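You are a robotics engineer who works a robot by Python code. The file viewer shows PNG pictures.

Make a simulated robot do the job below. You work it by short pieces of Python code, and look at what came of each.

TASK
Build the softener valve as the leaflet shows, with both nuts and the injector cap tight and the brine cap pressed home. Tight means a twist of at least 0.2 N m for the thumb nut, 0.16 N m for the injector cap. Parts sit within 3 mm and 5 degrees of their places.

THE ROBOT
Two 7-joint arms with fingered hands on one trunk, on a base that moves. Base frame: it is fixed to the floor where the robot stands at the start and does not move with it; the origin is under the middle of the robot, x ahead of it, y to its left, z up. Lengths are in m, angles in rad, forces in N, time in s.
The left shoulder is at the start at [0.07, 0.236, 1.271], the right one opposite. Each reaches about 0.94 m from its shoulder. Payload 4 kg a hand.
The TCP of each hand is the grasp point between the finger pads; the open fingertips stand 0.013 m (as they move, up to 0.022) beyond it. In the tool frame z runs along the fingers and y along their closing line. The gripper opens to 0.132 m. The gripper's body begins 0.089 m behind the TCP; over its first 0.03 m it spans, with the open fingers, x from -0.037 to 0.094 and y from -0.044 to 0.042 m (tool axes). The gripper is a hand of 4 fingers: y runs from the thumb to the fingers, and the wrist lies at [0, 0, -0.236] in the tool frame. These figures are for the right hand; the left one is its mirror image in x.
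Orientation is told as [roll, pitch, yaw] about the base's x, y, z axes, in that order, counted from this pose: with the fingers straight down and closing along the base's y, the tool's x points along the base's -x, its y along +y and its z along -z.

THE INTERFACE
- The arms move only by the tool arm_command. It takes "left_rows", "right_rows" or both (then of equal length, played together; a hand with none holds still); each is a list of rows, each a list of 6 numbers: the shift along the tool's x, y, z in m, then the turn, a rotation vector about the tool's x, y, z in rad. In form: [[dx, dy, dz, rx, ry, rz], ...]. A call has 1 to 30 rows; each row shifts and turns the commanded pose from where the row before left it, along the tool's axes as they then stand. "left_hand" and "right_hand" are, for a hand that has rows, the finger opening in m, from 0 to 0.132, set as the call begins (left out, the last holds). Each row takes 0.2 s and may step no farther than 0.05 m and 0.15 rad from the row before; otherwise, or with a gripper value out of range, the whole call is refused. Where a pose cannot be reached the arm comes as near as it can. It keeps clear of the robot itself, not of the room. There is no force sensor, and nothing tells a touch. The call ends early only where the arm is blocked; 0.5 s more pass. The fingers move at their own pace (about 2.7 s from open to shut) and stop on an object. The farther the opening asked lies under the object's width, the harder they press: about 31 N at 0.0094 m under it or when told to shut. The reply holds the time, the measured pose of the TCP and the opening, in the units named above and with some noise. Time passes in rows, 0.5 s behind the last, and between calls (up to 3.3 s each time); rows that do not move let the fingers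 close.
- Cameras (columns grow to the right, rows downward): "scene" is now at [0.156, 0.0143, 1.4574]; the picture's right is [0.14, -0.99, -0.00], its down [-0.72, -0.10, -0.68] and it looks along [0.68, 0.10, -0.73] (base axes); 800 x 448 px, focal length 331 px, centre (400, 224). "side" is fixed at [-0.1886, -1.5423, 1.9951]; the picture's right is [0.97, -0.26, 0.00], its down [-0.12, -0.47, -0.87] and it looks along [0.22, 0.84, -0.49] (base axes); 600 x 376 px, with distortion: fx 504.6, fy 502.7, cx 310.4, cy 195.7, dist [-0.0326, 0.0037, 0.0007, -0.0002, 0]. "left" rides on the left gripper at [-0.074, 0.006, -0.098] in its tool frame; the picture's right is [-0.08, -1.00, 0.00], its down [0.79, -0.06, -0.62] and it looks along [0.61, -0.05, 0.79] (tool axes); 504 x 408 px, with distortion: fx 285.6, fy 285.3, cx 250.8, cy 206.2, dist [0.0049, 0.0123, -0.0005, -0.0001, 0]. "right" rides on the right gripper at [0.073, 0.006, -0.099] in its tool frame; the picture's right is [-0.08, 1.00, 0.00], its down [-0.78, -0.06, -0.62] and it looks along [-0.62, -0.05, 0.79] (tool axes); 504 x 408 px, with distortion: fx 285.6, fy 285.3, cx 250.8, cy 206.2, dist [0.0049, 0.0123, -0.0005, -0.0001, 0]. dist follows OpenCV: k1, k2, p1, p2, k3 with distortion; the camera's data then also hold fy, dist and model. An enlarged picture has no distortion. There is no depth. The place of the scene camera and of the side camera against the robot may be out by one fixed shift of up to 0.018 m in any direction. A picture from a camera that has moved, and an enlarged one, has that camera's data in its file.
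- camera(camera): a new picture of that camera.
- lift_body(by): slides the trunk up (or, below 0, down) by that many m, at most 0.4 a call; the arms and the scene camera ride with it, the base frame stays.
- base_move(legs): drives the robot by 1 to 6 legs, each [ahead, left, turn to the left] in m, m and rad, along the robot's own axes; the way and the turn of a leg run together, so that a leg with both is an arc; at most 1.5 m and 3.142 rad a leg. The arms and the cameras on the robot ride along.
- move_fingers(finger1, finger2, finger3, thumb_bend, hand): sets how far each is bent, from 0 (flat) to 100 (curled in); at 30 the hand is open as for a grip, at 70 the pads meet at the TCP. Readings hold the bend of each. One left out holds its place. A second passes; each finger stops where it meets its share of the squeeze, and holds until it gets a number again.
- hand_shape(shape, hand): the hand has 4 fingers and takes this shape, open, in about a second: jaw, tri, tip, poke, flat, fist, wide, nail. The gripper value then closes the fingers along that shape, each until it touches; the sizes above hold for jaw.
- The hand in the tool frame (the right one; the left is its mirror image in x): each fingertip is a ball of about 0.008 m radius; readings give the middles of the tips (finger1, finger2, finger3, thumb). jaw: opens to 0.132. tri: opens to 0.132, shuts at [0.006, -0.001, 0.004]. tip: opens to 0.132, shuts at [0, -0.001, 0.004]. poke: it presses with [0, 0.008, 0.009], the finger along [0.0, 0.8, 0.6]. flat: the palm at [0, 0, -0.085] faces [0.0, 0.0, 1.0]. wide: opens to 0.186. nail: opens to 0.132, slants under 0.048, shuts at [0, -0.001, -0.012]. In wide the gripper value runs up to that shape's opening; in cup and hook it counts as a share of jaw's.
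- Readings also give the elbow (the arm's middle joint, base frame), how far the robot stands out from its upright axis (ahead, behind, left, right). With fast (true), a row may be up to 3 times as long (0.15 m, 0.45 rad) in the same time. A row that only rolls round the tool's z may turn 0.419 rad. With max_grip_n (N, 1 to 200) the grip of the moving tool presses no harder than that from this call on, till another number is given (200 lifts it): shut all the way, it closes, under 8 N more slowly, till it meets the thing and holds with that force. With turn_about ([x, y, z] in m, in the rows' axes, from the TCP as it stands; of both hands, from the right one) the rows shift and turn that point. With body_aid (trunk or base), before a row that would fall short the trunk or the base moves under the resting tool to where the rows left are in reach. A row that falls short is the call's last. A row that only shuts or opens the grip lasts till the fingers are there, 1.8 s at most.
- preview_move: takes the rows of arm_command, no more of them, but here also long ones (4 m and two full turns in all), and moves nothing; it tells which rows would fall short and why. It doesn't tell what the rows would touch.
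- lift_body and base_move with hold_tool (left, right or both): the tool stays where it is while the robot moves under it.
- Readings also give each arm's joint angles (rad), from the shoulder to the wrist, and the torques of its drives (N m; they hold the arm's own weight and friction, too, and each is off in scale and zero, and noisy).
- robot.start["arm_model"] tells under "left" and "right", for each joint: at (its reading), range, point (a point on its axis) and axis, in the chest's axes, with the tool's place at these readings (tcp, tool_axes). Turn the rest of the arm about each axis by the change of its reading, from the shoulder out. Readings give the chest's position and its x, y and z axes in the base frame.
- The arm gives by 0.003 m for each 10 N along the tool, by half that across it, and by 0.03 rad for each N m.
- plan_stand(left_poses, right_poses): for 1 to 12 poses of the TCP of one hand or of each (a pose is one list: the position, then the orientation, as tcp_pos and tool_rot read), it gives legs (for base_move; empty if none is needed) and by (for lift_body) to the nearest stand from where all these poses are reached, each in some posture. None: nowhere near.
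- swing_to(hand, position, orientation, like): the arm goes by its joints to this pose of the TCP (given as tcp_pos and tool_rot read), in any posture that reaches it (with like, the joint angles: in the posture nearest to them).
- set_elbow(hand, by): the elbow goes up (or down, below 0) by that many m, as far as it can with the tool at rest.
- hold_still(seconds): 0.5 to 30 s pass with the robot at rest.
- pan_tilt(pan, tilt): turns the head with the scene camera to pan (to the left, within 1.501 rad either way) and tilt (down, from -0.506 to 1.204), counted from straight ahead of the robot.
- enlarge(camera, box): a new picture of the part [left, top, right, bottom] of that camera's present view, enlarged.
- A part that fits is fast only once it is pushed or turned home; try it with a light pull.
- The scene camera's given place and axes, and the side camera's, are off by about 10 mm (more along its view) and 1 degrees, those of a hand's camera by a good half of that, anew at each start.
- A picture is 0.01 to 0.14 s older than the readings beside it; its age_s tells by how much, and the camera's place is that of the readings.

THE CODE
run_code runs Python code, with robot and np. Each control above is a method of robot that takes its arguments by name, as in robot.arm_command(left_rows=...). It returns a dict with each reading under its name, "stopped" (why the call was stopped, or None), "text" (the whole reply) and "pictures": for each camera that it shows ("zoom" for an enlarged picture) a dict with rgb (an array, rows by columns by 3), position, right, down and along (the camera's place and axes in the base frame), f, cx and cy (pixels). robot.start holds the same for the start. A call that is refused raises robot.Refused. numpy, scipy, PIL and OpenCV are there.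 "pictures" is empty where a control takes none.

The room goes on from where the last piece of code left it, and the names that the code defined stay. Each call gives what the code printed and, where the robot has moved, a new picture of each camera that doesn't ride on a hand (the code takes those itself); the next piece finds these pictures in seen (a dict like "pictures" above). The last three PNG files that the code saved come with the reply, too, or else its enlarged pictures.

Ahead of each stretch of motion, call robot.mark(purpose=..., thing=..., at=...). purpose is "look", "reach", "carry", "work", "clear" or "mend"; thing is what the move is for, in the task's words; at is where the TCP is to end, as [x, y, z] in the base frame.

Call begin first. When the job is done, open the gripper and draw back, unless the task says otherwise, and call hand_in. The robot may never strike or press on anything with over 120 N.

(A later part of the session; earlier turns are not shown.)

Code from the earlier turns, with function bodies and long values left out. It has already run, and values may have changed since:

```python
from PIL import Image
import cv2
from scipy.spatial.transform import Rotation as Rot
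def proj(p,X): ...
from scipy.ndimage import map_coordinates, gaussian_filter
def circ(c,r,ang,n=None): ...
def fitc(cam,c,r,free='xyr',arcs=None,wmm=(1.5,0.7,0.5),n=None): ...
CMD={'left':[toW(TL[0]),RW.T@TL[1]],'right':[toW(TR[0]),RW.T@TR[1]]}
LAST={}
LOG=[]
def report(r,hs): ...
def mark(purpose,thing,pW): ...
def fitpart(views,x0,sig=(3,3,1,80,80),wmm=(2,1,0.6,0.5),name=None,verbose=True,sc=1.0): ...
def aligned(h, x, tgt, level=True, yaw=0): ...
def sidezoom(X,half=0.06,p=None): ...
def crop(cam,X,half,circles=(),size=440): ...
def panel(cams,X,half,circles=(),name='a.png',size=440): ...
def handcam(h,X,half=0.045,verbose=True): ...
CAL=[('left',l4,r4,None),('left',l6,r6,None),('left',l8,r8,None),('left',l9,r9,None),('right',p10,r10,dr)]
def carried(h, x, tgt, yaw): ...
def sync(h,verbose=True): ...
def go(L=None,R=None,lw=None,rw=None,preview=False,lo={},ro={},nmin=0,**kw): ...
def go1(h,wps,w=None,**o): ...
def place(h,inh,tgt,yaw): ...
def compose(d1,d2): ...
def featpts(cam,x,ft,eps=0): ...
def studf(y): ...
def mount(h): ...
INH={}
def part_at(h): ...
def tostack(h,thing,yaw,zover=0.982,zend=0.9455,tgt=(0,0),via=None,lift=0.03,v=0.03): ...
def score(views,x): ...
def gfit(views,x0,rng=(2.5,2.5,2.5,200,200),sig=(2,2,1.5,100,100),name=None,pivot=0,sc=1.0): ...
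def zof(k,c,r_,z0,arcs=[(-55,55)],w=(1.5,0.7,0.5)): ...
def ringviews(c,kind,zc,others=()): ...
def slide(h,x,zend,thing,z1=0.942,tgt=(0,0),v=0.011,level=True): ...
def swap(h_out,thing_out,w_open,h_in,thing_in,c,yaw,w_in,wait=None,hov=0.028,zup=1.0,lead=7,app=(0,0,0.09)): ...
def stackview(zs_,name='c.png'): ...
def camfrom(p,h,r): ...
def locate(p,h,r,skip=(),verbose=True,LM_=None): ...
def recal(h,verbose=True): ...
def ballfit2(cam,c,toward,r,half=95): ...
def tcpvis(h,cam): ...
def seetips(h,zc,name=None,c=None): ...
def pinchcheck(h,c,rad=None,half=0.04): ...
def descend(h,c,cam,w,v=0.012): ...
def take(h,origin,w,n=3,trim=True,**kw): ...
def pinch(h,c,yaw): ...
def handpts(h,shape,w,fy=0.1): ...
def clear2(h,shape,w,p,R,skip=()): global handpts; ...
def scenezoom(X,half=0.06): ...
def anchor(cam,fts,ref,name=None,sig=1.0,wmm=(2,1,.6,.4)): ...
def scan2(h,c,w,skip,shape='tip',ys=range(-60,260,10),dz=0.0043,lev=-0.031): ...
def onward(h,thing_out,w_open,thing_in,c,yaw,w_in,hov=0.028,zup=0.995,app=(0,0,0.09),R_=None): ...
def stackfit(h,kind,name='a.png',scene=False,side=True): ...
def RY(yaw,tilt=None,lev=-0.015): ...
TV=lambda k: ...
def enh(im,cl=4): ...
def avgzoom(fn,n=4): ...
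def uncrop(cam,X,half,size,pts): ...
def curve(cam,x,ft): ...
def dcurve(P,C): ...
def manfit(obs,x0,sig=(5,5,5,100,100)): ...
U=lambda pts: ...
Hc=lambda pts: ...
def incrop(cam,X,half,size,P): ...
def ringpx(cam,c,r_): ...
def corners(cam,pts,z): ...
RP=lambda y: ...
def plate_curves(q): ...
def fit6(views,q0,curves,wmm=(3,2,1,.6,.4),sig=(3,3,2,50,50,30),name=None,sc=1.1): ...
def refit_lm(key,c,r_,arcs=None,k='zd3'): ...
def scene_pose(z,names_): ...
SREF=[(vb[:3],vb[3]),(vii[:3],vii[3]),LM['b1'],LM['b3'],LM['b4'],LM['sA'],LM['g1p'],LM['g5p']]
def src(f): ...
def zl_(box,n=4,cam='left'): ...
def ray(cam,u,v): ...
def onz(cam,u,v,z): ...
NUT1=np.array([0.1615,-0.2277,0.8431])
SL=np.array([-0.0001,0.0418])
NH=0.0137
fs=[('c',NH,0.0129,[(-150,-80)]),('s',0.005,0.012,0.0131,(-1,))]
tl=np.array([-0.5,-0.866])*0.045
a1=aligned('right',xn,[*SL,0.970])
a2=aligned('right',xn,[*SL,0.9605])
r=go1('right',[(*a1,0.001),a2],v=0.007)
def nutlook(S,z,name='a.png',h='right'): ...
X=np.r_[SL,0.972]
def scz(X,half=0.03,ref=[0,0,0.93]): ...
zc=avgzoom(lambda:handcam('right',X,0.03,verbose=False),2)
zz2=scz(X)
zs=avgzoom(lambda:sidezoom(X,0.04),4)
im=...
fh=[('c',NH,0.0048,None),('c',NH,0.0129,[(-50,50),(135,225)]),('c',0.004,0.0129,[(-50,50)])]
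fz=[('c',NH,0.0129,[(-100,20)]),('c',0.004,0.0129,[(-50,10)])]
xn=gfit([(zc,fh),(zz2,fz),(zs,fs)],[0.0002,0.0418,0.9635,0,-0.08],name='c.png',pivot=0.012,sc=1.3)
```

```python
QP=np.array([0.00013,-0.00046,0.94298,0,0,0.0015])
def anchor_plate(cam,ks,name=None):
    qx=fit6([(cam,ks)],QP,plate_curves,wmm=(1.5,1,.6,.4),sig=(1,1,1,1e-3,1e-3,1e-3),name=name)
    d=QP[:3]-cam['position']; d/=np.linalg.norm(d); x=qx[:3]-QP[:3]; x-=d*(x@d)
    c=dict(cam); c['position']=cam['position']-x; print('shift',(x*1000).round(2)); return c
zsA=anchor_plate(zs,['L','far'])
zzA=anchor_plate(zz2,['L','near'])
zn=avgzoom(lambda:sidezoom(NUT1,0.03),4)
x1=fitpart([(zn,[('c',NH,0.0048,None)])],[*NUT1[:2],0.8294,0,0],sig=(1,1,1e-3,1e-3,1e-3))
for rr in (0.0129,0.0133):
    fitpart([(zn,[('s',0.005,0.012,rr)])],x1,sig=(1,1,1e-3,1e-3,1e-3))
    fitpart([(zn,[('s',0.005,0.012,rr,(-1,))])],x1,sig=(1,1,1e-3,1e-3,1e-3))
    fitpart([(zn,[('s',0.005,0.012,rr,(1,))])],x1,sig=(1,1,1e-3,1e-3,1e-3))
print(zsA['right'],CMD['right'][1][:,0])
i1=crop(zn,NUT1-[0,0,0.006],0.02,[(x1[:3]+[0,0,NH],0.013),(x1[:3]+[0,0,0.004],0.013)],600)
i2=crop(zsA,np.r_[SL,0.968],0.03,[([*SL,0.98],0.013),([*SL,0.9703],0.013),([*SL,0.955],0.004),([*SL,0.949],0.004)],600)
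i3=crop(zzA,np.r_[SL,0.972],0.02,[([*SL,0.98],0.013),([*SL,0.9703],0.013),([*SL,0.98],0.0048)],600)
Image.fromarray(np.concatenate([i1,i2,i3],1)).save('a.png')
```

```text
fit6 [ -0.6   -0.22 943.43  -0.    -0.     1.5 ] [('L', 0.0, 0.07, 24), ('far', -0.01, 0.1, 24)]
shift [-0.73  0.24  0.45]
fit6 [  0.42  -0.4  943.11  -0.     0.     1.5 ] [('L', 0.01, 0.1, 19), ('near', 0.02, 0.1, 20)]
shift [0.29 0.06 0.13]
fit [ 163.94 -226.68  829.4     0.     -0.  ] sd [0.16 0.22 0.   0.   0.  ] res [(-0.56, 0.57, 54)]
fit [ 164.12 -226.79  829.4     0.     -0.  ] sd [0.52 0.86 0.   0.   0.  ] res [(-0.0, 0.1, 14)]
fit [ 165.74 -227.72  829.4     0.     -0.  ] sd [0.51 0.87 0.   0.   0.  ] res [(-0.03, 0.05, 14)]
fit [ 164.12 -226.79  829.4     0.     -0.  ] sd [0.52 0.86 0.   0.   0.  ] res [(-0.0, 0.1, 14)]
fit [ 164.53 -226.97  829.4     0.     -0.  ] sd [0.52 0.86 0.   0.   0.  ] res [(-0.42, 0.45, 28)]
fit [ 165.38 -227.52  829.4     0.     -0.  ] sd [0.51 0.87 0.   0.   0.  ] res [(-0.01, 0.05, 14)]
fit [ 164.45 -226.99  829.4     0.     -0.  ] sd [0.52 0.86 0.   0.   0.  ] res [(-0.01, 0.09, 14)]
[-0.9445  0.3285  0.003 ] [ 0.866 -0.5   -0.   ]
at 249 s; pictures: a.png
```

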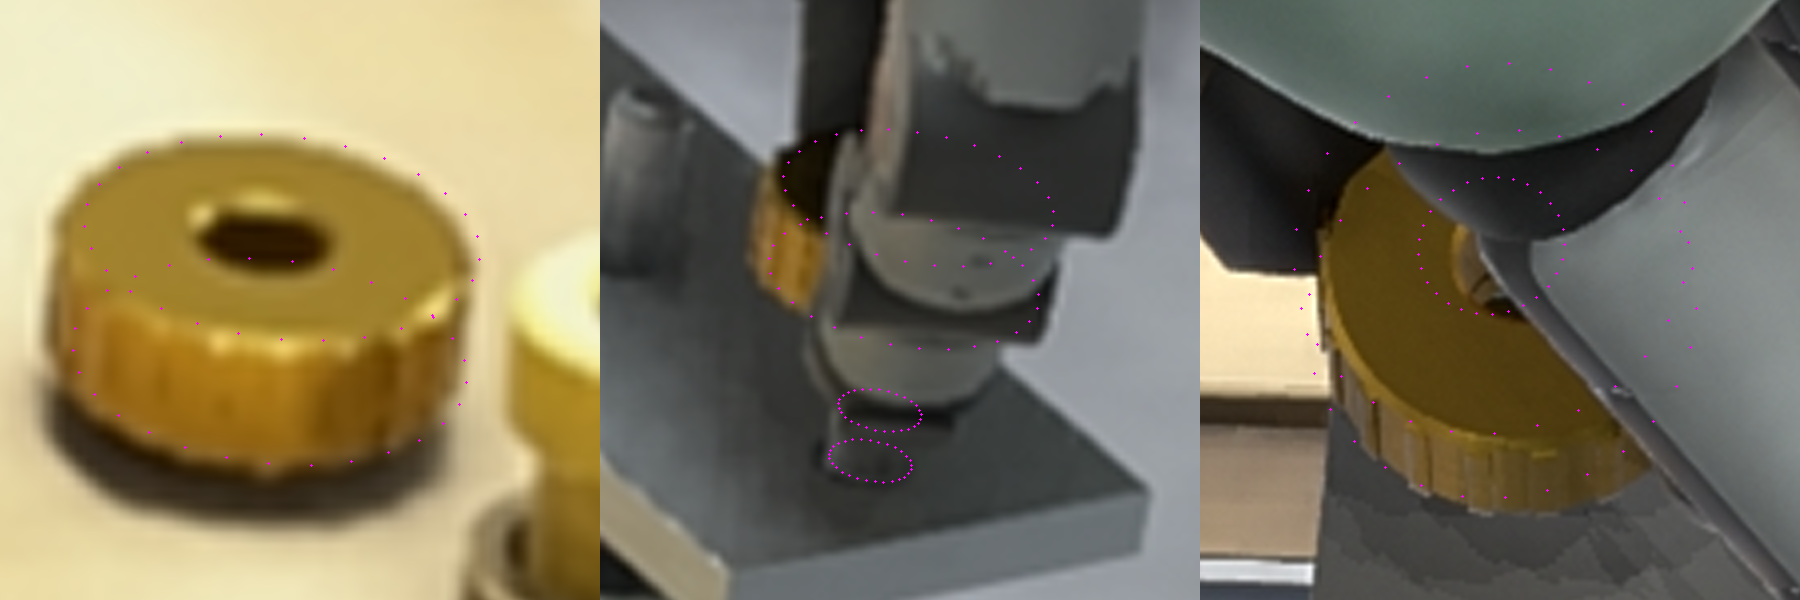

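```python
from scipy.ndimage import map_coordinates
from scipy.optimize import minimize
def ribscore(cam,ctop,t,rr=0.0133,hs=(-0.002,-0.0085),ang=50):
    n=np.array([t[0],t[1],1.]); n/=np.linalg.norm(n); a0=np.arctan2(cam['position'][1]-ctop[1],cam['position'][0]-ctop[0])
    A=a0+np.radians(np.arange(-ang,ang,0.4)); g=cam.setdefault('_gr',gaussian_filter(cam['rgb'].astype(float).sum(2),0.7)); I=[]
    for hh in np.linspace(*hs,12):
        uv=proj(cam,circ(ctop+n*hh,rr,A,n)); I.append(map_coordinates(g,[uv[:,1]-0.5,uv[:,0]-0.5],order=1))
    I=np.diff(np.array(I),axis=1); return (I.mean(0)**2).sum()/(I**2).mean(0).sum()
ex,ey=CMD['right'][1][:2,0],CMD['right'][1][:2,1]; ey=ey/np.linalg.norm(ey)
for zt in (0.9785,0.9795,0.9805):
    v,e,E=fitc(zc,np.r_[SL,zt],0.005,wmm=(2,1,.4,.3)); print('hole',(v*1000).round(2),e,len(E))
ct=v[:3].copy()
for ty in np.arange(-0.02,0.15,0.02): print(round(ty,2),[round(ribscore(zc,ct,ey*ty+ex*tx),3) for tx in (-0.08,-0.04,0,0.04,0.08)])
for hh,rr in ((0,0.0122),(-0.0007,0.013)):
    v,e,E=fitc(zc,ct+[0,0,hh],rr,wmm=(.5,.4,.3),n=np.r_[ey*0.07,1]/np.linalg.norm(np.r_[ey*0.07,1])); print('rim',(v*1000).round(2),e,len(E))
v,e,E=fitc(zc,np.array([0,0,0.967]),0.003); print('stem',(v*1000).round(2),e,len(E))
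v,e,E=fitc(zc,np.r_[SL+[0.0001,-0.0005],0.949],0.0049,arcs=[(-80,80)],free='xy'); print('platehole',(v*1000).round(2),e,len(E))
v,e,E=fitc(zc,np.array([0.0007,0.0951,0.8703]),0.009); print('boss',(v*1000).round(2),e,len(E))
print(zc.get('n'),zc['position'])
```

```text
hole [ -0.94  41.32 978.5    4.71] 0.05216161583402595 68
hole [ -0.32  40.91 979.5    4.66] 0.056165598665126264 70
hole [  0.3   40.52 980.5    4.62] 0.06360639929887649 70
-0.02 [np.float64(0.576), np.float64(0.57), np.float64(0.565), np.float64(0.559), np.float64(0.551)]
0.0 [np.float64(0.704), np.float64(0.731), np.float64(0.737), np.float64(0.738), np.float64(0.726)]
0.02 [np.float64(0.744), np.float64(0.816), np.float64(0.85), np.float64(0.862), np.float64(0.859)]
0.04 [np.float64(0.67), np.float64(0.749), np.float64(0.811), np.float64(0.851), np.float64(0.873)]
0.06 [np.float64(0.527), np.float64(0.597), np.float64(0.659), np.float64(0.706), np.float64(0.744)]
0.08 [np.float64(0.389), np.float64(0.434), np.float64(0.482), np.float64(0.533), np.float64(0.568)]
0.1 [np.float64(0.287), np.float64(0.309), np.float64(0.35), np.float64(0.387), np.float64(0.415)]
0.12 [np.float64(0.222), np.float64(0.236), np.float64(0.263), np.float64(0.289), np.float64(0.312)]
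0.14 [np.float64(0.184), np.float64(0.19), np.float64(0.208), np.float64(0.235), np.float64(0.251)]
rim [  0.47  40.48 980.5   12.68] 0.03502068000426649 34
rim [  0.53  40.58 979.8   13.17] 0.08055749498824592 36
stem [ -1.14   1.05 967.     2.62] 0.07903151568770045 44
platehole [  0.29  42.43 949.     4.9 ] 0.03824620712117918 30
boss [  0.52  95.31 870.3    9.05] 0.03544936405133993 38
None [ 0.0647 -0.0014  1.0836]
at 249 s; pictures: none, as the robot has not moved
```

```python
ims=[]
for h_,p_,r_,d_ in CAL[-9:]: print(h_,r_['t'],(d_*1000).round(1))
sel={}
for h_,p_,r_,d_ in CAL[-9:]: sel[r_['t']]=p_
for t_,p_ in list(sel.items())[-3:]:
    ims.append(cv2.resize(p_['rgb'][140:280,170:330],None,fx=4,fy=4,interpolation=cv2.INTER_CUBIC))
Image.fromarray(np.concatenate(ims,1)).save('a.png')
```

```text
right 237.4 [-0.1  0.8 -0.4  1.4 -1.8  0.2]
right 239.6 [-0.3 -0.3  0.2  0.9 -0.9  0.4]
right 242.1 [ 1.3  1.   0.4  0.4 -0.5  1.5]
right 247.6 [-0.3  0.2 -1.1  0.1 -0.4 -1.6]
right 247.6 [-0.2  0.4 -0.8  0.2 -1.7  0.2]
right 247.6 [-0.2  0.8 -1.1  0.7 -1.3  0.2]
right 249.3 [ 0.3  1.  -1.7 -0.1  0.1 -0.5]
right 249.3 [ 0.1  1.1 -1.8 -0.1  0.7 -0.3]
right 249.3 [ 0.1  1.1 -1.8 -0.1  0.5 -0.2]
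at 249 s; pictures: a.png
```

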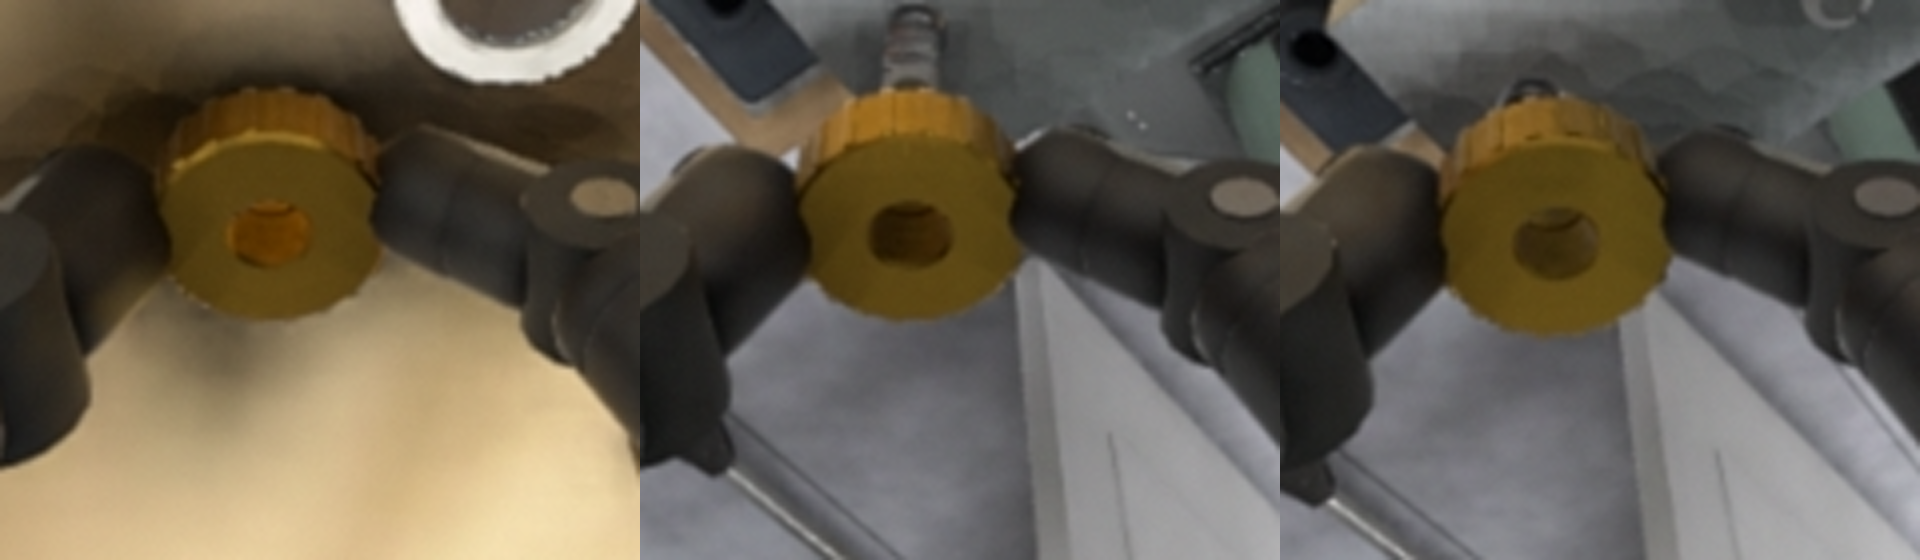

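```python
p,R=CMD['right']
mark('carry','thumb nut',p+[0,0.0014,-0.009])
r=go1('right',[(p+[0,0.0003,0.0018],R,0.0002),(p+[0.0001,0.0015,0.0015],R)],v=0.0012)
print(r['right_bend'],r['right_fingertips'],r['right_joint torques'])
def nutpose(S,z,h='right',tl=(0,0),name='a.png'):
    X=np.r_[S,z+0.008]
    zc=handcam(h,X,0.03); zz2=scz(X); zs=avgzoom(lambda:sidezoom(X,0.04),3)
    v,e,E=fitc(zc,np.r_[S,z+NH],0.0047,wmm=(2.5,1,.4,.3)); print('hole at assumed z',(v*1000).round(2),e,len(E))
    panel([zc,zs,zz2],X,0.028,[([*S,z+NH],0.0132),([*S,z+NH],0.0047),([S[0]+0.0001,S[1]-0.0005,0.949],0.0049)],name,620); return zc,zs,zz2
zc,zs,zz2=nutpose(SL,0.9664)
```

```text
t250.3 right W [  0.5  42.1 976.9] yaw 150.0 err [0.  0.1 0.3] [-1.  3. -1.] w 24.4 q [ 1.95 -0.03 -1.86  1.9  -1.2   0.31 -0.66] zc 1.2696
[17.0, 64.0, 26.0, 62.0] [[0.0228, 0.0878, -0.0003], [-0.0002, 0.0183, 0.0043], [-0.0229, 0.0783, 0.004], [-0.0004, -0.0206, 0.0038]] [15.91, 4.1, 7.78, -2.02, -0.26, 0.16, 0.22]
locate right d [ 0.4  0.1 -1.8  0.6  1.4 -1.8] n 4 res 1.29 []
scene d [-0.48  0.13  0.56  0.05 -0.13 -0.35] 5 1.09
hole at assumed z [  1.36  41.91 980.1    3.17] 0.11589082881264227 63
at 250 s; pictures: scene, side, a.png
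```

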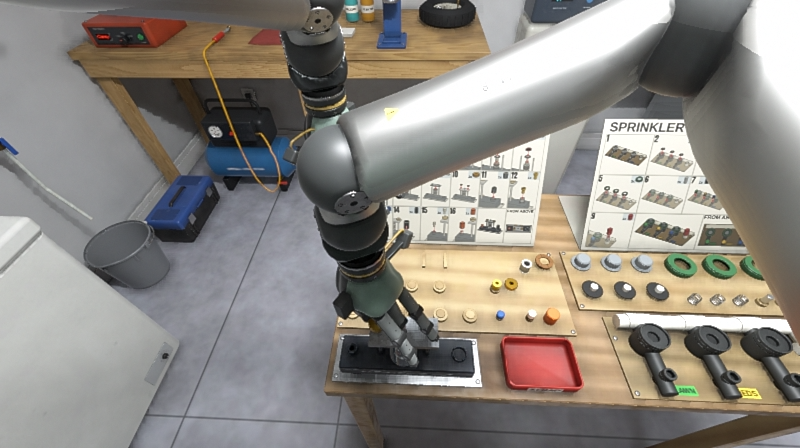

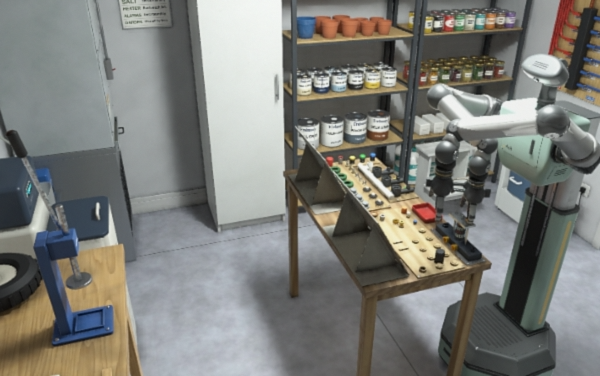

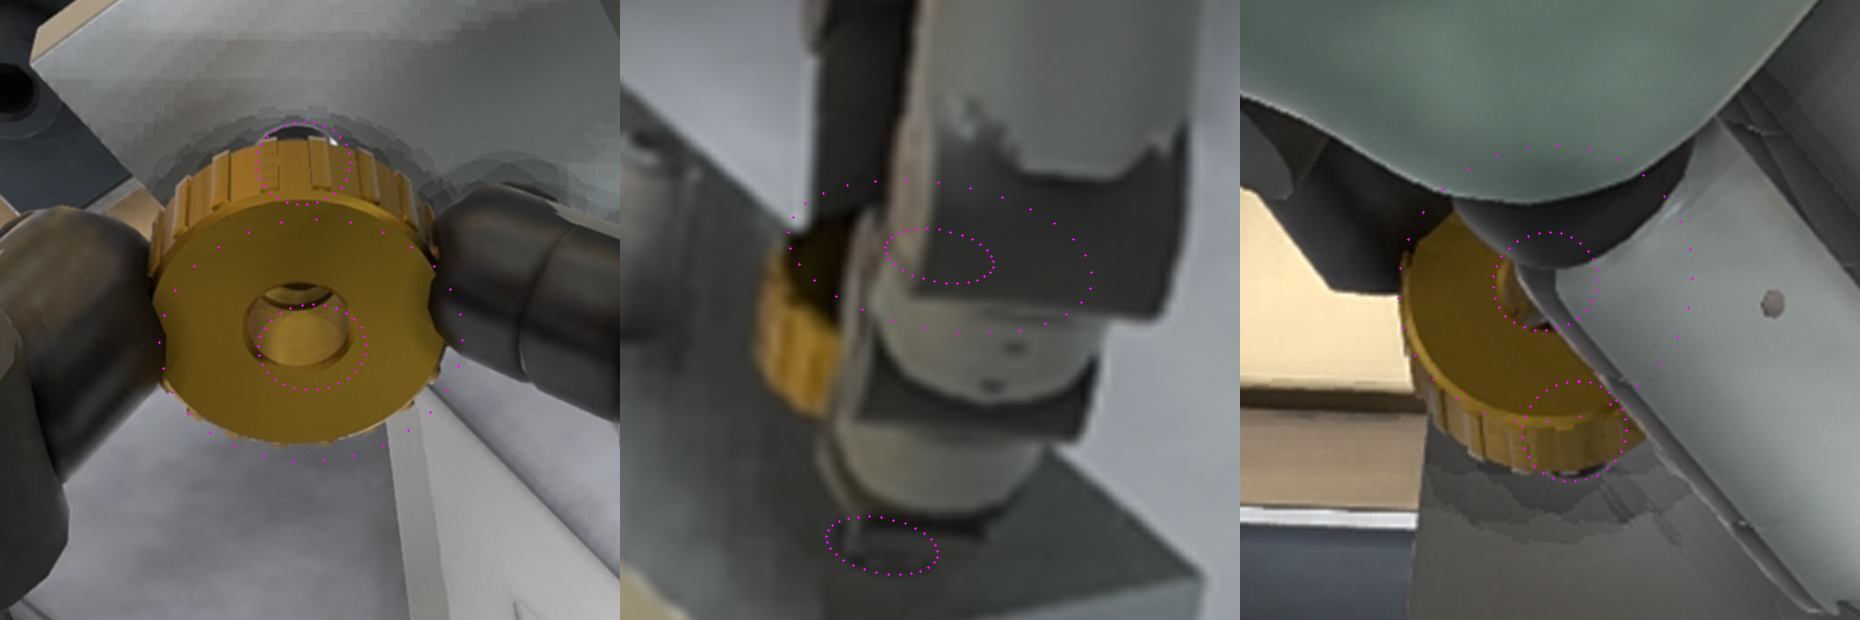

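```python
p,R=CMD['right']
r=go1('right',[(p+[-0.0002,-0.0002,-0.006],R)],v=0.003)
print(r['right_bend'],r['right_fingertips'],r['right_joint torques'])
zc,zs,zz2=nutpose(SL,0.957)
```

```text
t251.2 right W [ -1.5  41.5 970.3] yaw 150.0 err [-1.8 -0.3 -0.3] [-3.  4. -1.] w 24.4 q [ 1.94 -0.04 -1.87  1.89 -1.2   0.3  -0.66] zc 1.2696
[17.0, 64.0, 26.0, 62.0] [[0.0228, 0.0878, -0.0003], [-0.0002, 0.0183, 0.0043], [-0.0229, 0.0783, 0.004], [-0.0004, -0.0206, 0.0038]] [16.5, 4.25, 7.9, -1.85, -0.18, 0.03, 0.27]
locate right d [-0.2  0.2 -1.9  0.3 -0.2 -1.5] n 2 res 1.61 []
scene d [-0.63 -0.37  0.17  0.07 -0.04 -0.02] 5 1.62
hole at assumed z [ -0.71  42.53 970.7    4.47] 0.01735629375637792 72
at 251 s; pictures: scene, side, a.png
```

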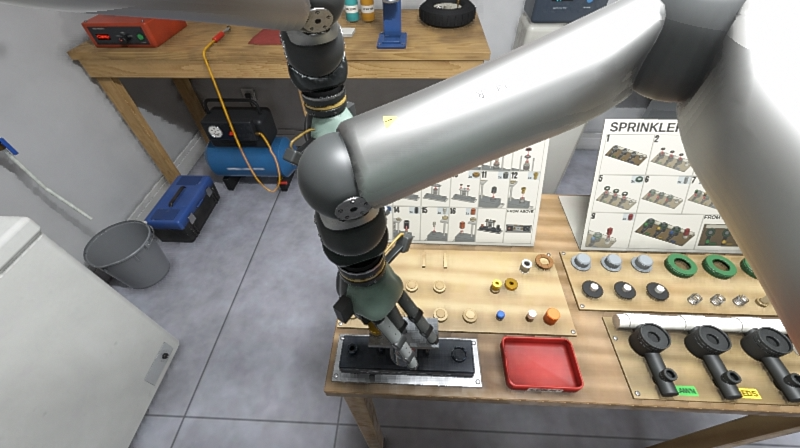

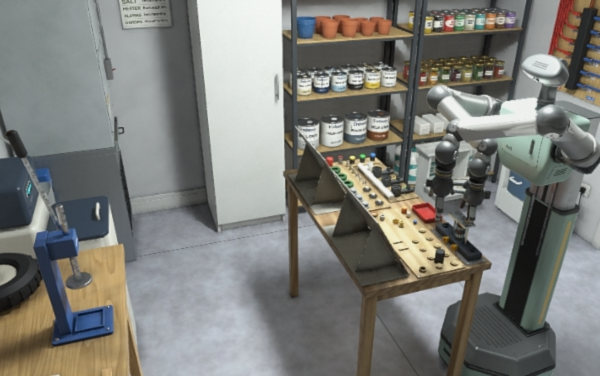

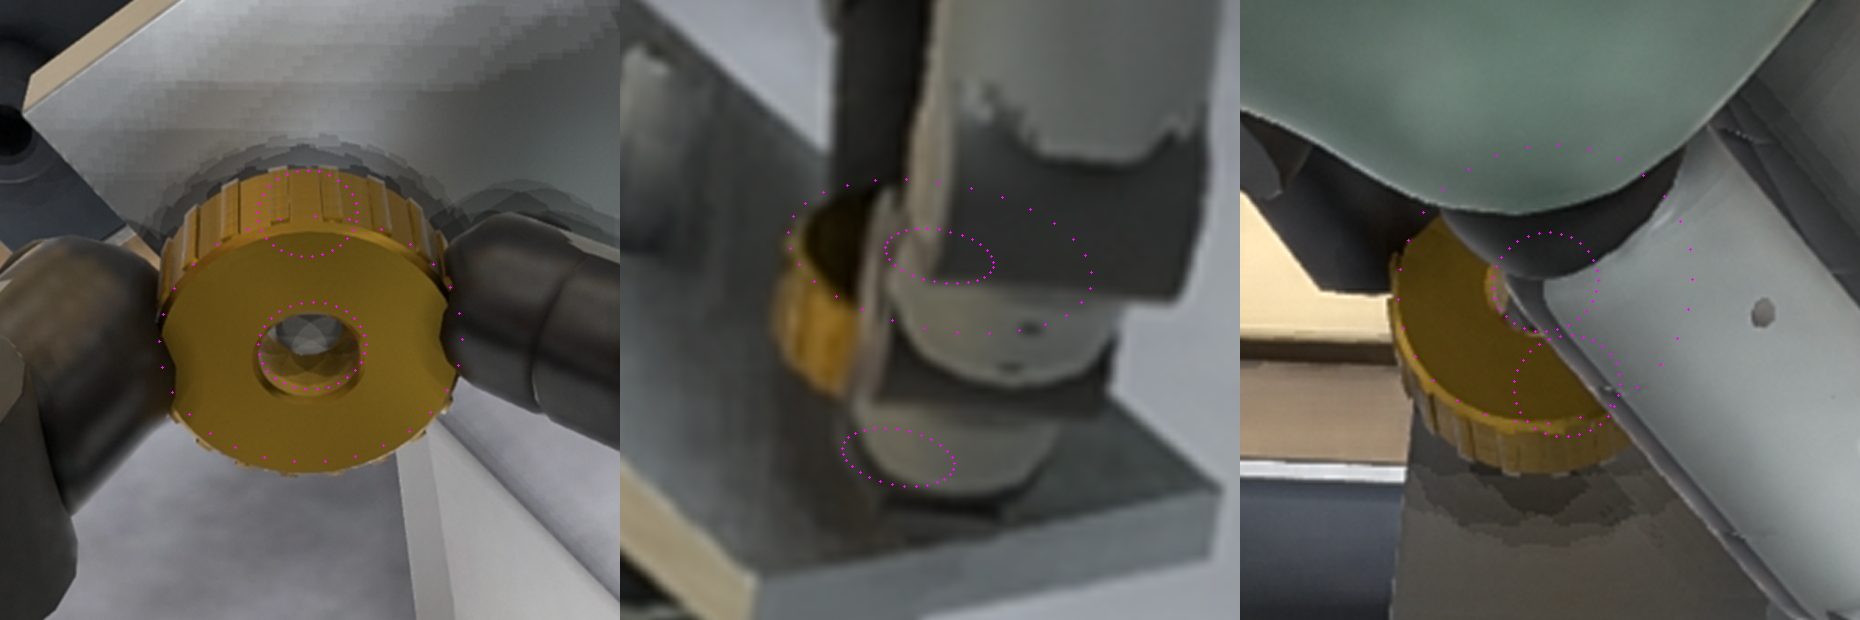

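```python
p,R=CMD['right']
r=go1('right',[(p+[0.0003,-0.0004,-0.0055],R)],v=0.003)
print(r['right_bend'],r['right_fingertips'],r['right_joint torques'])
zc,zs,zz2=nutpose(SL,0.951)
```

```text
t252.1 right W [ -0.   41.9 966.6] yaw 150.0 err [-0.6  0.5  1.5] [-1.  3. -1.] w 24.4 q [ 1.93 -0.04 -1.88  1.89 -1.19  0.29 -0.66] zc 1.2697
[17.0, 64.0, 26.0, 62.0] [[0.0228, 0.0878, -0.0003], [-0.0002, 0.0183, 0.0043], [-0.0229, 0.0783, 0.004], [0.0001, -0.0201, 0.003]] [15.75, 4.67, 7.06, -1.99, -0.23, -0.35, 0.18]
locate right d [ 0.7 -0.2 -0.9  0.3  0.  -3.5] n 4 res 0.93 []
scene d [-0.57 -0.15  0.11  0.04  0.07  0.1 ] 6 1.55
hole at assumed z [ -1.04  42.25 964.7    3.46] 0.08038425995635189 58
at 252 s; pictures: scene, side, a.png
```

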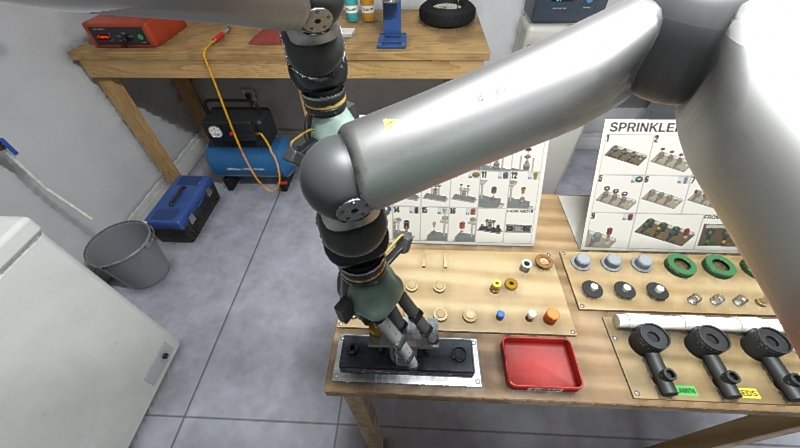

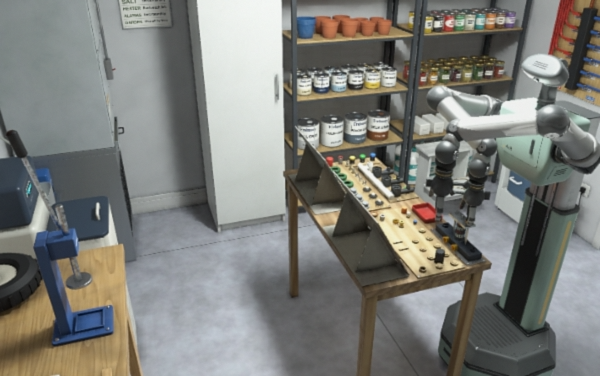

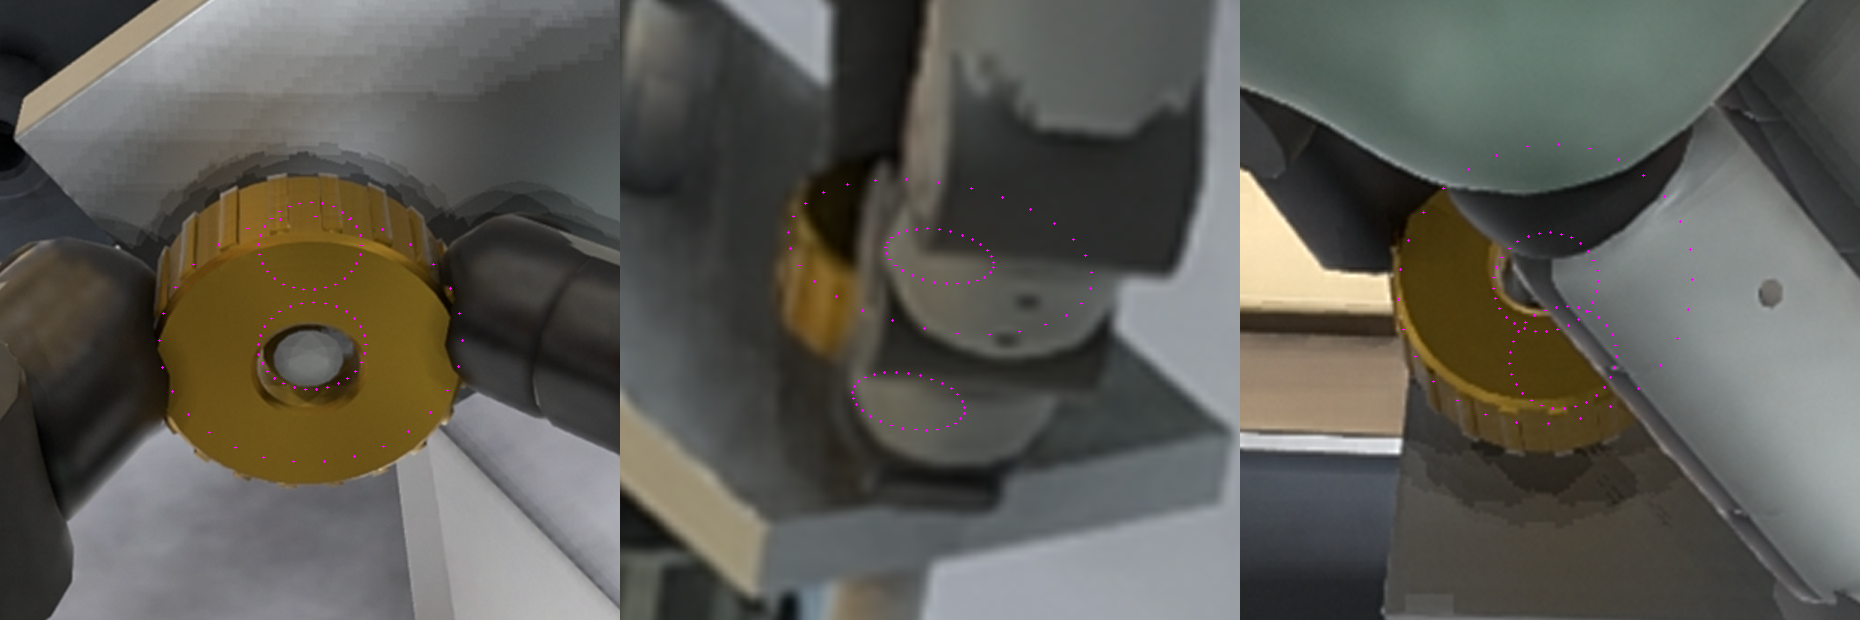

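```python
def twist(h,deg,dz=0,piv=(0,-0.0009,0.004),step=14,w=None,thing='thumb nut',purpose='work',shift=(0,0),**kw):
    p,R=CMD[h]; c=p+R@np.array(piv); n=max(1,int(np.ceil(abs(deg)/step))); rows=[]; P,Q=p,R
    for i in range(1,n+1):
        s=i/n; Rz=Rot.from_euler('z',np.radians(deg)*s).as_matrix(); P2=c+Rz@(p-c)+np.r_[shift,dz]*s; Q2=Rz@R
        rows.append([*map(float,Q.T@(P2-P)),*map(float,Rot.from_matrix(Q.T@Q2).as_rotvec())]); P,Q=P2,Q2
    args={h+'_rows':rows}
    pv=robot.preview_move(**args)
    if 'every row is in reach' not in pv['text'] or 'short' in pv['text']: print(pv['text']); raise RuntimeError('reach')
    if purpose: mark(purpose,thing,P)
    if w is not None: args[h+'_hand']=w
    r=robot.arm_command(**args,**kw); CMD[h]=[P,Q]
    LOG.append((dict((k,[CMD[k][0].copy(),CMD[k][1].copy()]) for k in CMD),{k:v for k,v in r.items() if k!='pictures'}))
    odd=[k for k in r if 'out of reach' in k or 'blocked' in k]
    if odd or r.get('stopped'): print('!!',[(k,r[k]) for k in odd],r.get('stopped')); LAST.update(r); sync(h)
    report(r,[h]); print('  ',r[h+'_bend'],(np.array(r[h+'_fingertips'])*1000).round(1).tolist(),r[h+'_joint torques']); return r
def torq(h,n=12):
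    T=[]
    for i in range(n):
        rr=robot.camera(camera='side')
        if h+'_joint torques' not in rr: print(list(rr.keys())); return
        T.append(rr[h+'_joint torques'])
    T=np.array(T); print('torque',T.mean(0).round(3),'sd',T.std(0).round(3)); return T.mean(0)
torq('right')
try: r=twist('right',-80,-0.0005,step=8)
except robot.Refused as e: print(e)
torq('right')
zc,zs,zz2=nutpose(SL,0.953)
Image.fromarray(crop(zs,np.r_[SL,0.965],0.04,[],900)).save('b.png')
```

```text
['stopped', 'text', 'taken', 'pictures']
t254.4 right W [  0.   41.2 965.4] yaw 70.2 err [-0.3 -1.   0.8] [-2.  4.  4.] w 24.4 q [ 1.85  0.04 -1.82  1.92 -1.22  0.23  0.7 ] zc 1.2714
   [17.0, 64.0, 26.0, 63.0] [[22.8, 87.8, -0.3], [-0.2, 18.3, 4.3], [-22.9, 78.3, 4.0], [0.1, -20.1, 3.0]] [16.37, 3.95, 8.05, -2.6, 0.24, -0.58, 0.23]
['stopped', 'text', 'taken', 'pictures']
locate right d [ 2.1 -0.1  0.1  0.9 -4.6 -4.2] n 5 res 1.02 ['g3p']
scene d [-0.32 -0.32 -0.29  0.04 -0.17 -0.22] 5 1.53
hole at assumed z [ -0.1   41.47 966.7    2.94] 0.011565476048464559 72
at 254 s; pictures: scene, side, a.png, b.png
```

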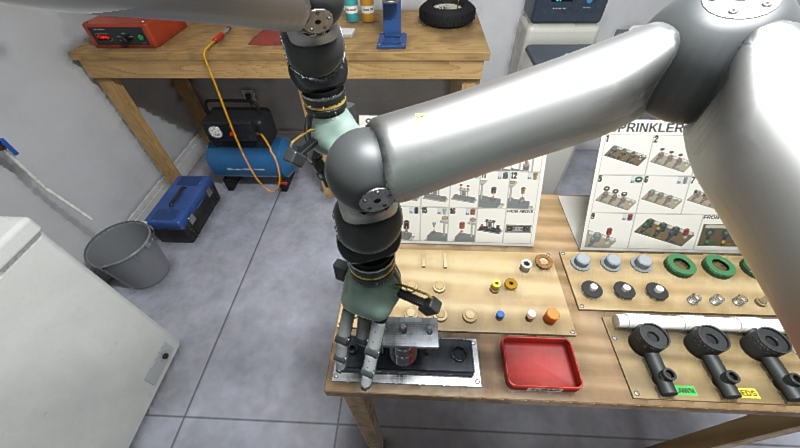

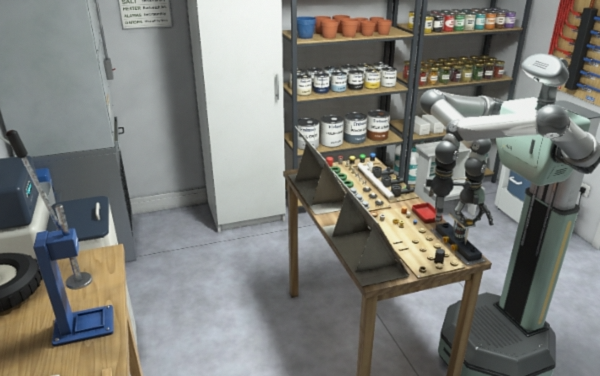

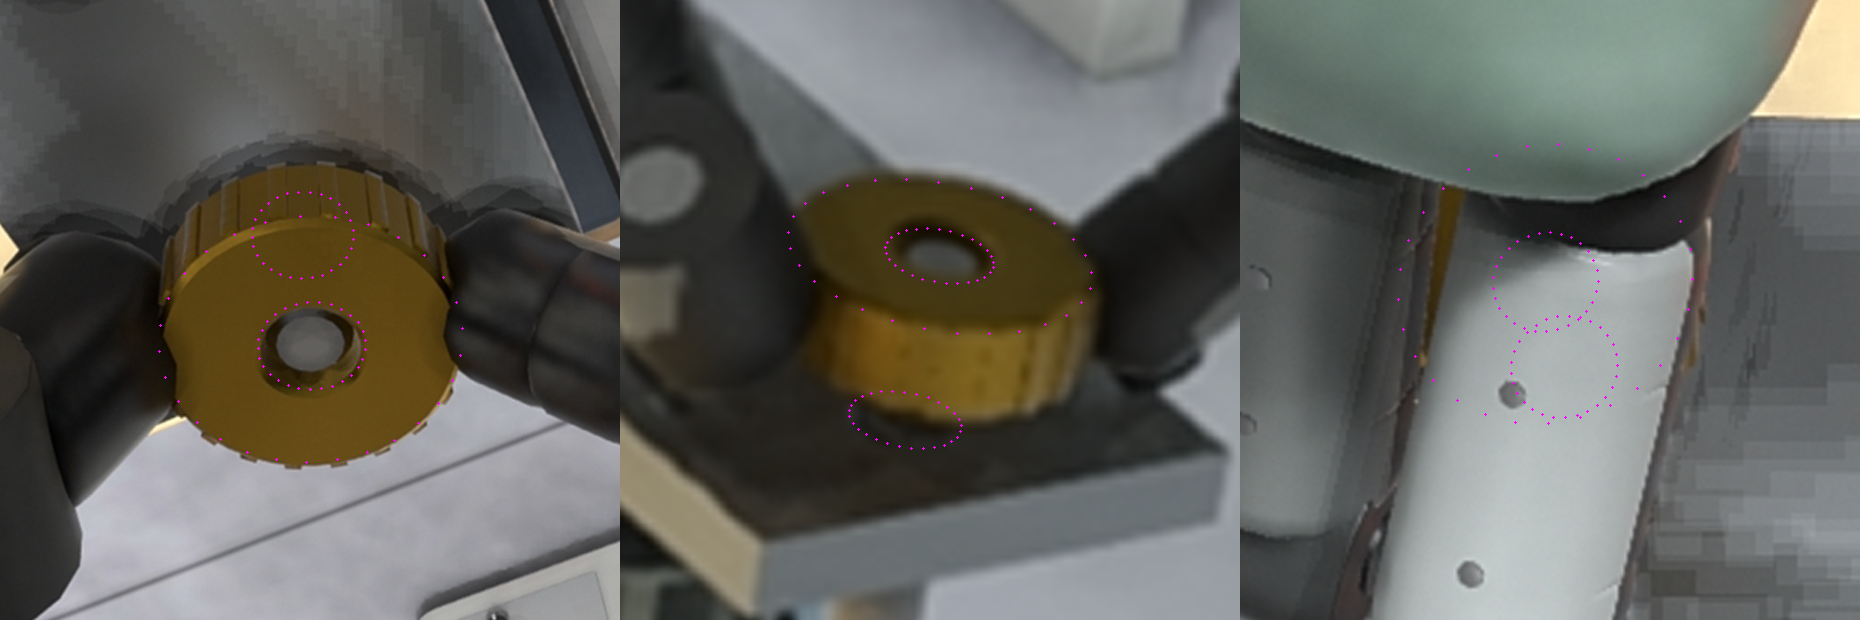

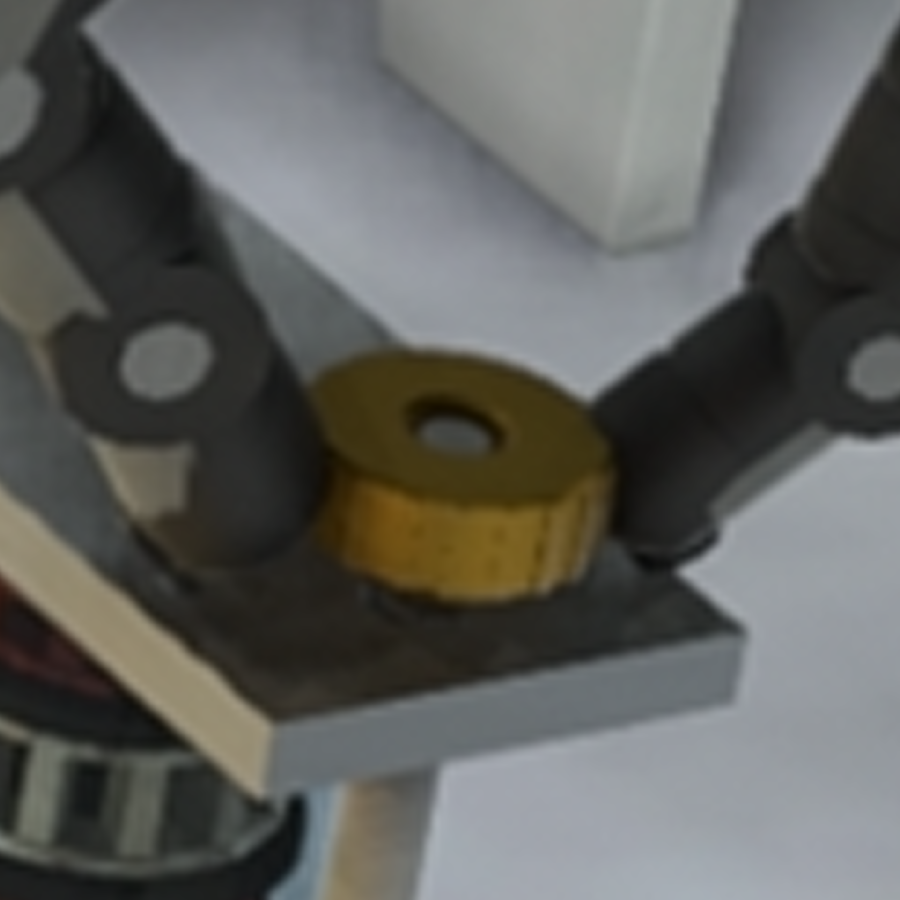

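```python
def uncrop(cam,X,half,size,px):
    u,v=proj(cam,X)[0]; s=cam['f']*half/np.dot(np.array(X)-cam['position'],cam['along']); k=size/(2*s); return np.array(px)/k+[u-s,v-s]
R=CMD['right'][1]; O=np.r_[SL,0.967]
def toplane(px,xo):
    d=ray(zs,*uncrop(zs,np.r_[SL,0.965],0.04,900,px)); t=((O+R[:,0]*xo-zs['position'])@R[:,0])/(d@R[:,0]); P=zs['position']+t*d
    return round(float((P-O)@R[:,1])*1000,1),round(float(P[2])*1000,1)
print('thumb knuckle',toplane((165,360),-0.0105),'edge',toplane((55,370),-0.0105),toplane((160,443),-0.0105),'finger knuckle',toplane((880,368),-0.0095),toplane((870,436),-0.0095))
print('thumb back',[toplane(p_,-0.003) for p_ in((90,440),(130,520),(185,590))],'finger back',[toplane(p_,-0.005) for p_ in((830,430),(715,520),(715,540),(660,565))])
def nutheight(zc,S,z0=0.967):
    vs,e1,E1=fitc(zc,np.r_[S,0.9664],0.003,wmm=(.8,.4,.3)); out=[]
    for zt in (z0,):
        o=[]
        for it in range(3):
            v,e,E=fitc(zc,np.r_[vs[:2],zt],0.00467,free='xyr',wmm=(.5,.3,.25))
            d=v[:3]-zc['position']; t=((vs[:2]-zc['position'][:2])@d[:2])/(d[:2]@d[:2]); zt=zc['position'][2]+t*d[2]
        v2,e2,E2=fitc(zc,np.r_[vs[:2],zt],0.0127,free='xyr',arcs=[(-50,50),(130,230)],wmm=(.4,.3,.25))
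        d=v2[:3]-zc['position']; t=((vs[:2]-zc['position'][:2])@d[:2])/(d[:2]@d[:2]); z2=zc['position'][2]+t*d[2]
    print('stud',(vs*1000).round(2),round(e1,3),'hole',(v*1000).round(2),round(e,3),'nut top',round(zt*1000,2),'rim',(v2*1000).round(2),round(z2*1000,2)); return zt
nutheight(zc,SL); NP={'L70':zc}
```

```text
thumb knuckle (-29.3, 980.5) edge (-38.9, 979.4) (-29.0, 971.9) finger knuckle (33.7, 979.8) (33.6, 972.8)
thumb back [(-32.9, 967.5), (-28.7, 959.2), (-23.1, 951.9)] finger back [(31.5, 970.6), (22.4, 961.1), (22.6, 959.0), (18.0, 956.3)]
stud [ -0.01  41.67 966.4    2.95] 0.012 hole [ -0.02  41.67 967.26   4.36] 0.036 nut top 967.26 rim [  0.17  42.06 967.26  12.79] 967.84
at 254 s; pictures: none, as the robot has not moved
```

```python
r=twist('right',-120,-0.0007,step=12)
zc,zs,zz2=nutpose(SL,0.9525); nutheight(zc,SL,0.9665); NP['L-50']=zc
```

```text
t256.8 right W [ -0.7  42.8 966.5] yaw -49.8 err [-2.2  0.4  2.6] [1. 6. 3.] w 25.1 q [ 1.84  0.04 -1.8   1.99 -1.25  0.1   2.86] zc 1.2721
   [17.0, 65.0, 26.0, 62.0] [[22.8, 87.8, -0.3], [-0.2, 18.3, 4.3], [-22.9, 78.3, 4.0], [0.1, -21.1, 3.2]] [15.37, 4.01, 7.23, -1.85, -0.38, -0.55, 0.17]
locate right d [-1.1 -1.5  0.7 -0.6  3.8  1.9] n 9 res 1.42 ['g2p', 'g4p', 'stem']
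scene d [-0.51 -0.48 -0.32  0.07 -0.17 -0.18] 5 1.7
hole at assumed z [  0.09  41.75 966.2    2.99] 0.01106262502087713 72
stud [  0.01  41.86 966.4    2.99] 0.011 hole [  0.04  41.89 966.76   4.42] 0.037 nut top 966.76 rim [  0.24  41.46 966.76  12.93] 967.39
at 257 s; pictures: scene, side, a.png
```

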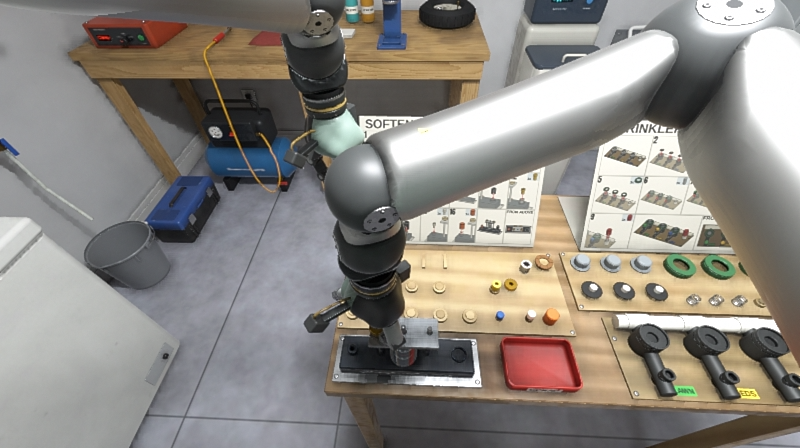

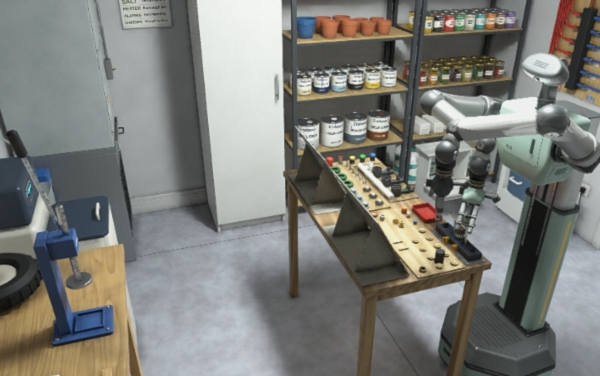

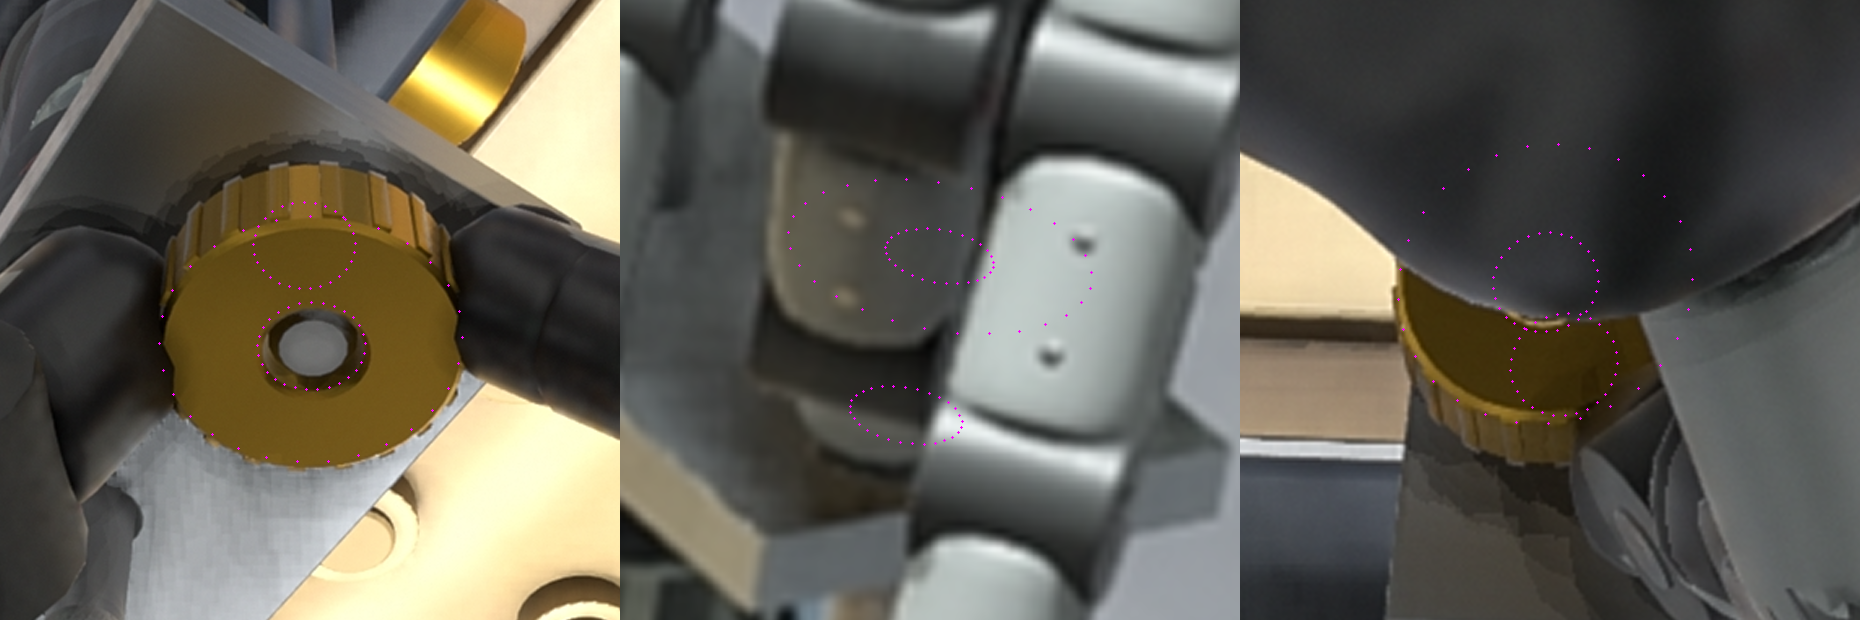

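```python
DS={'right':np.array([0.0001,-0.0003,0.]),'left':np.array([0.0005,-0.0004,0.])}
def onaxis(h,S,z,yaw,pc=(0,-0.0007,0.004)):
    R=RY(yaw); return np.r_[S,z]-DS[h]-R@np.array(pc),R
def runposes(h,poses,w=None,preview=False,**kw):
    P,Q=CMD[h]; rows=[]
    for P2,Q2 in poses:
        rows.append([*map(float,Q.T@(P2-P)),*map(float,Rot.from_matrix(Q.T@Q2).as_rotvec())]); P,Q=P2,Q2
    args={h+'_rows':rows}; pv=robot.preview_move(**args); ok='every row is in reach' in pv['text'] and 'short' not in pv['text']
    if preview or not ok:
        print(len(rows),'rows',[l for l in pv['text'].split('\n') if 'fingertips' not in l])
        if preview: return
        raise RuntimeError('reach')
    if w is not None: args[h+'_hand']=w
    r=robot.arm_command(**args,**kw); CMD[h]=[P,Q]
    LOG.append((dict((k,[CMD[k][0].copy(),CMD[k][1].copy()]) for k in CMD),{k:v for k,v in r.items() if k!='pictures'}))
    odd=[k for k in r if 'out of reach' in k or 'blocked' in k]
    if odd or r.get('stopped'): print('!!',[(k,r[k]) for k in odd],r.get('stopped')); LAST.update(r); sync(h)
    report(r,[h]); print('  ',r[h+'_bend'],(np.array(r[h+'_fingertips'])*1000).round(1).tolist(),r[h+'_joint torques']); return r
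def regrip(h,S,z,y0,y1,w=0.034,lift=0.007,step=20,hold=2,thing='thumb nut',preview=False,**kw):
    p,R=CMD[h]; a0=onaxis(h,S,z,y0); dp=p-a0[0]; dr=Rot.from_matrix(a0[1].T@R).as_rotvec()
    n=int(np.ceil(abs(y1-y0)/step))+1; u=np.r_[0.5,np.ones(n-2),0.5]; u=np.cumsum(u)/u.sum()
    poses=[(p,R)]*(hold-1)+[(p+[0,0,lift*0.3],R)]
    for i,s in enumerate(u):
        up=min(1,0.3+0.4*(i+1),(n-1-i)/3); k=max(0,1-(i+1)/4); P,Q=onaxis(h,S,z+lift*up,y0+(y1-y0)*s)
        poses.append((P+dp*k,Q@Rot.from_rotvec(dr*k).as_matrix()))
    if not preview: mark('reach',thing,poses[-1][0])
    return runposes(h,poses,w,preview,**kw)
for y1 in (285,275): regrip('right',SL,0.962,-50,y1,preview=True)
```

```text
20 rows ['every row is in reach']
20 rows ['every row is in reach']
at 257 s; pictures: scene, side
```

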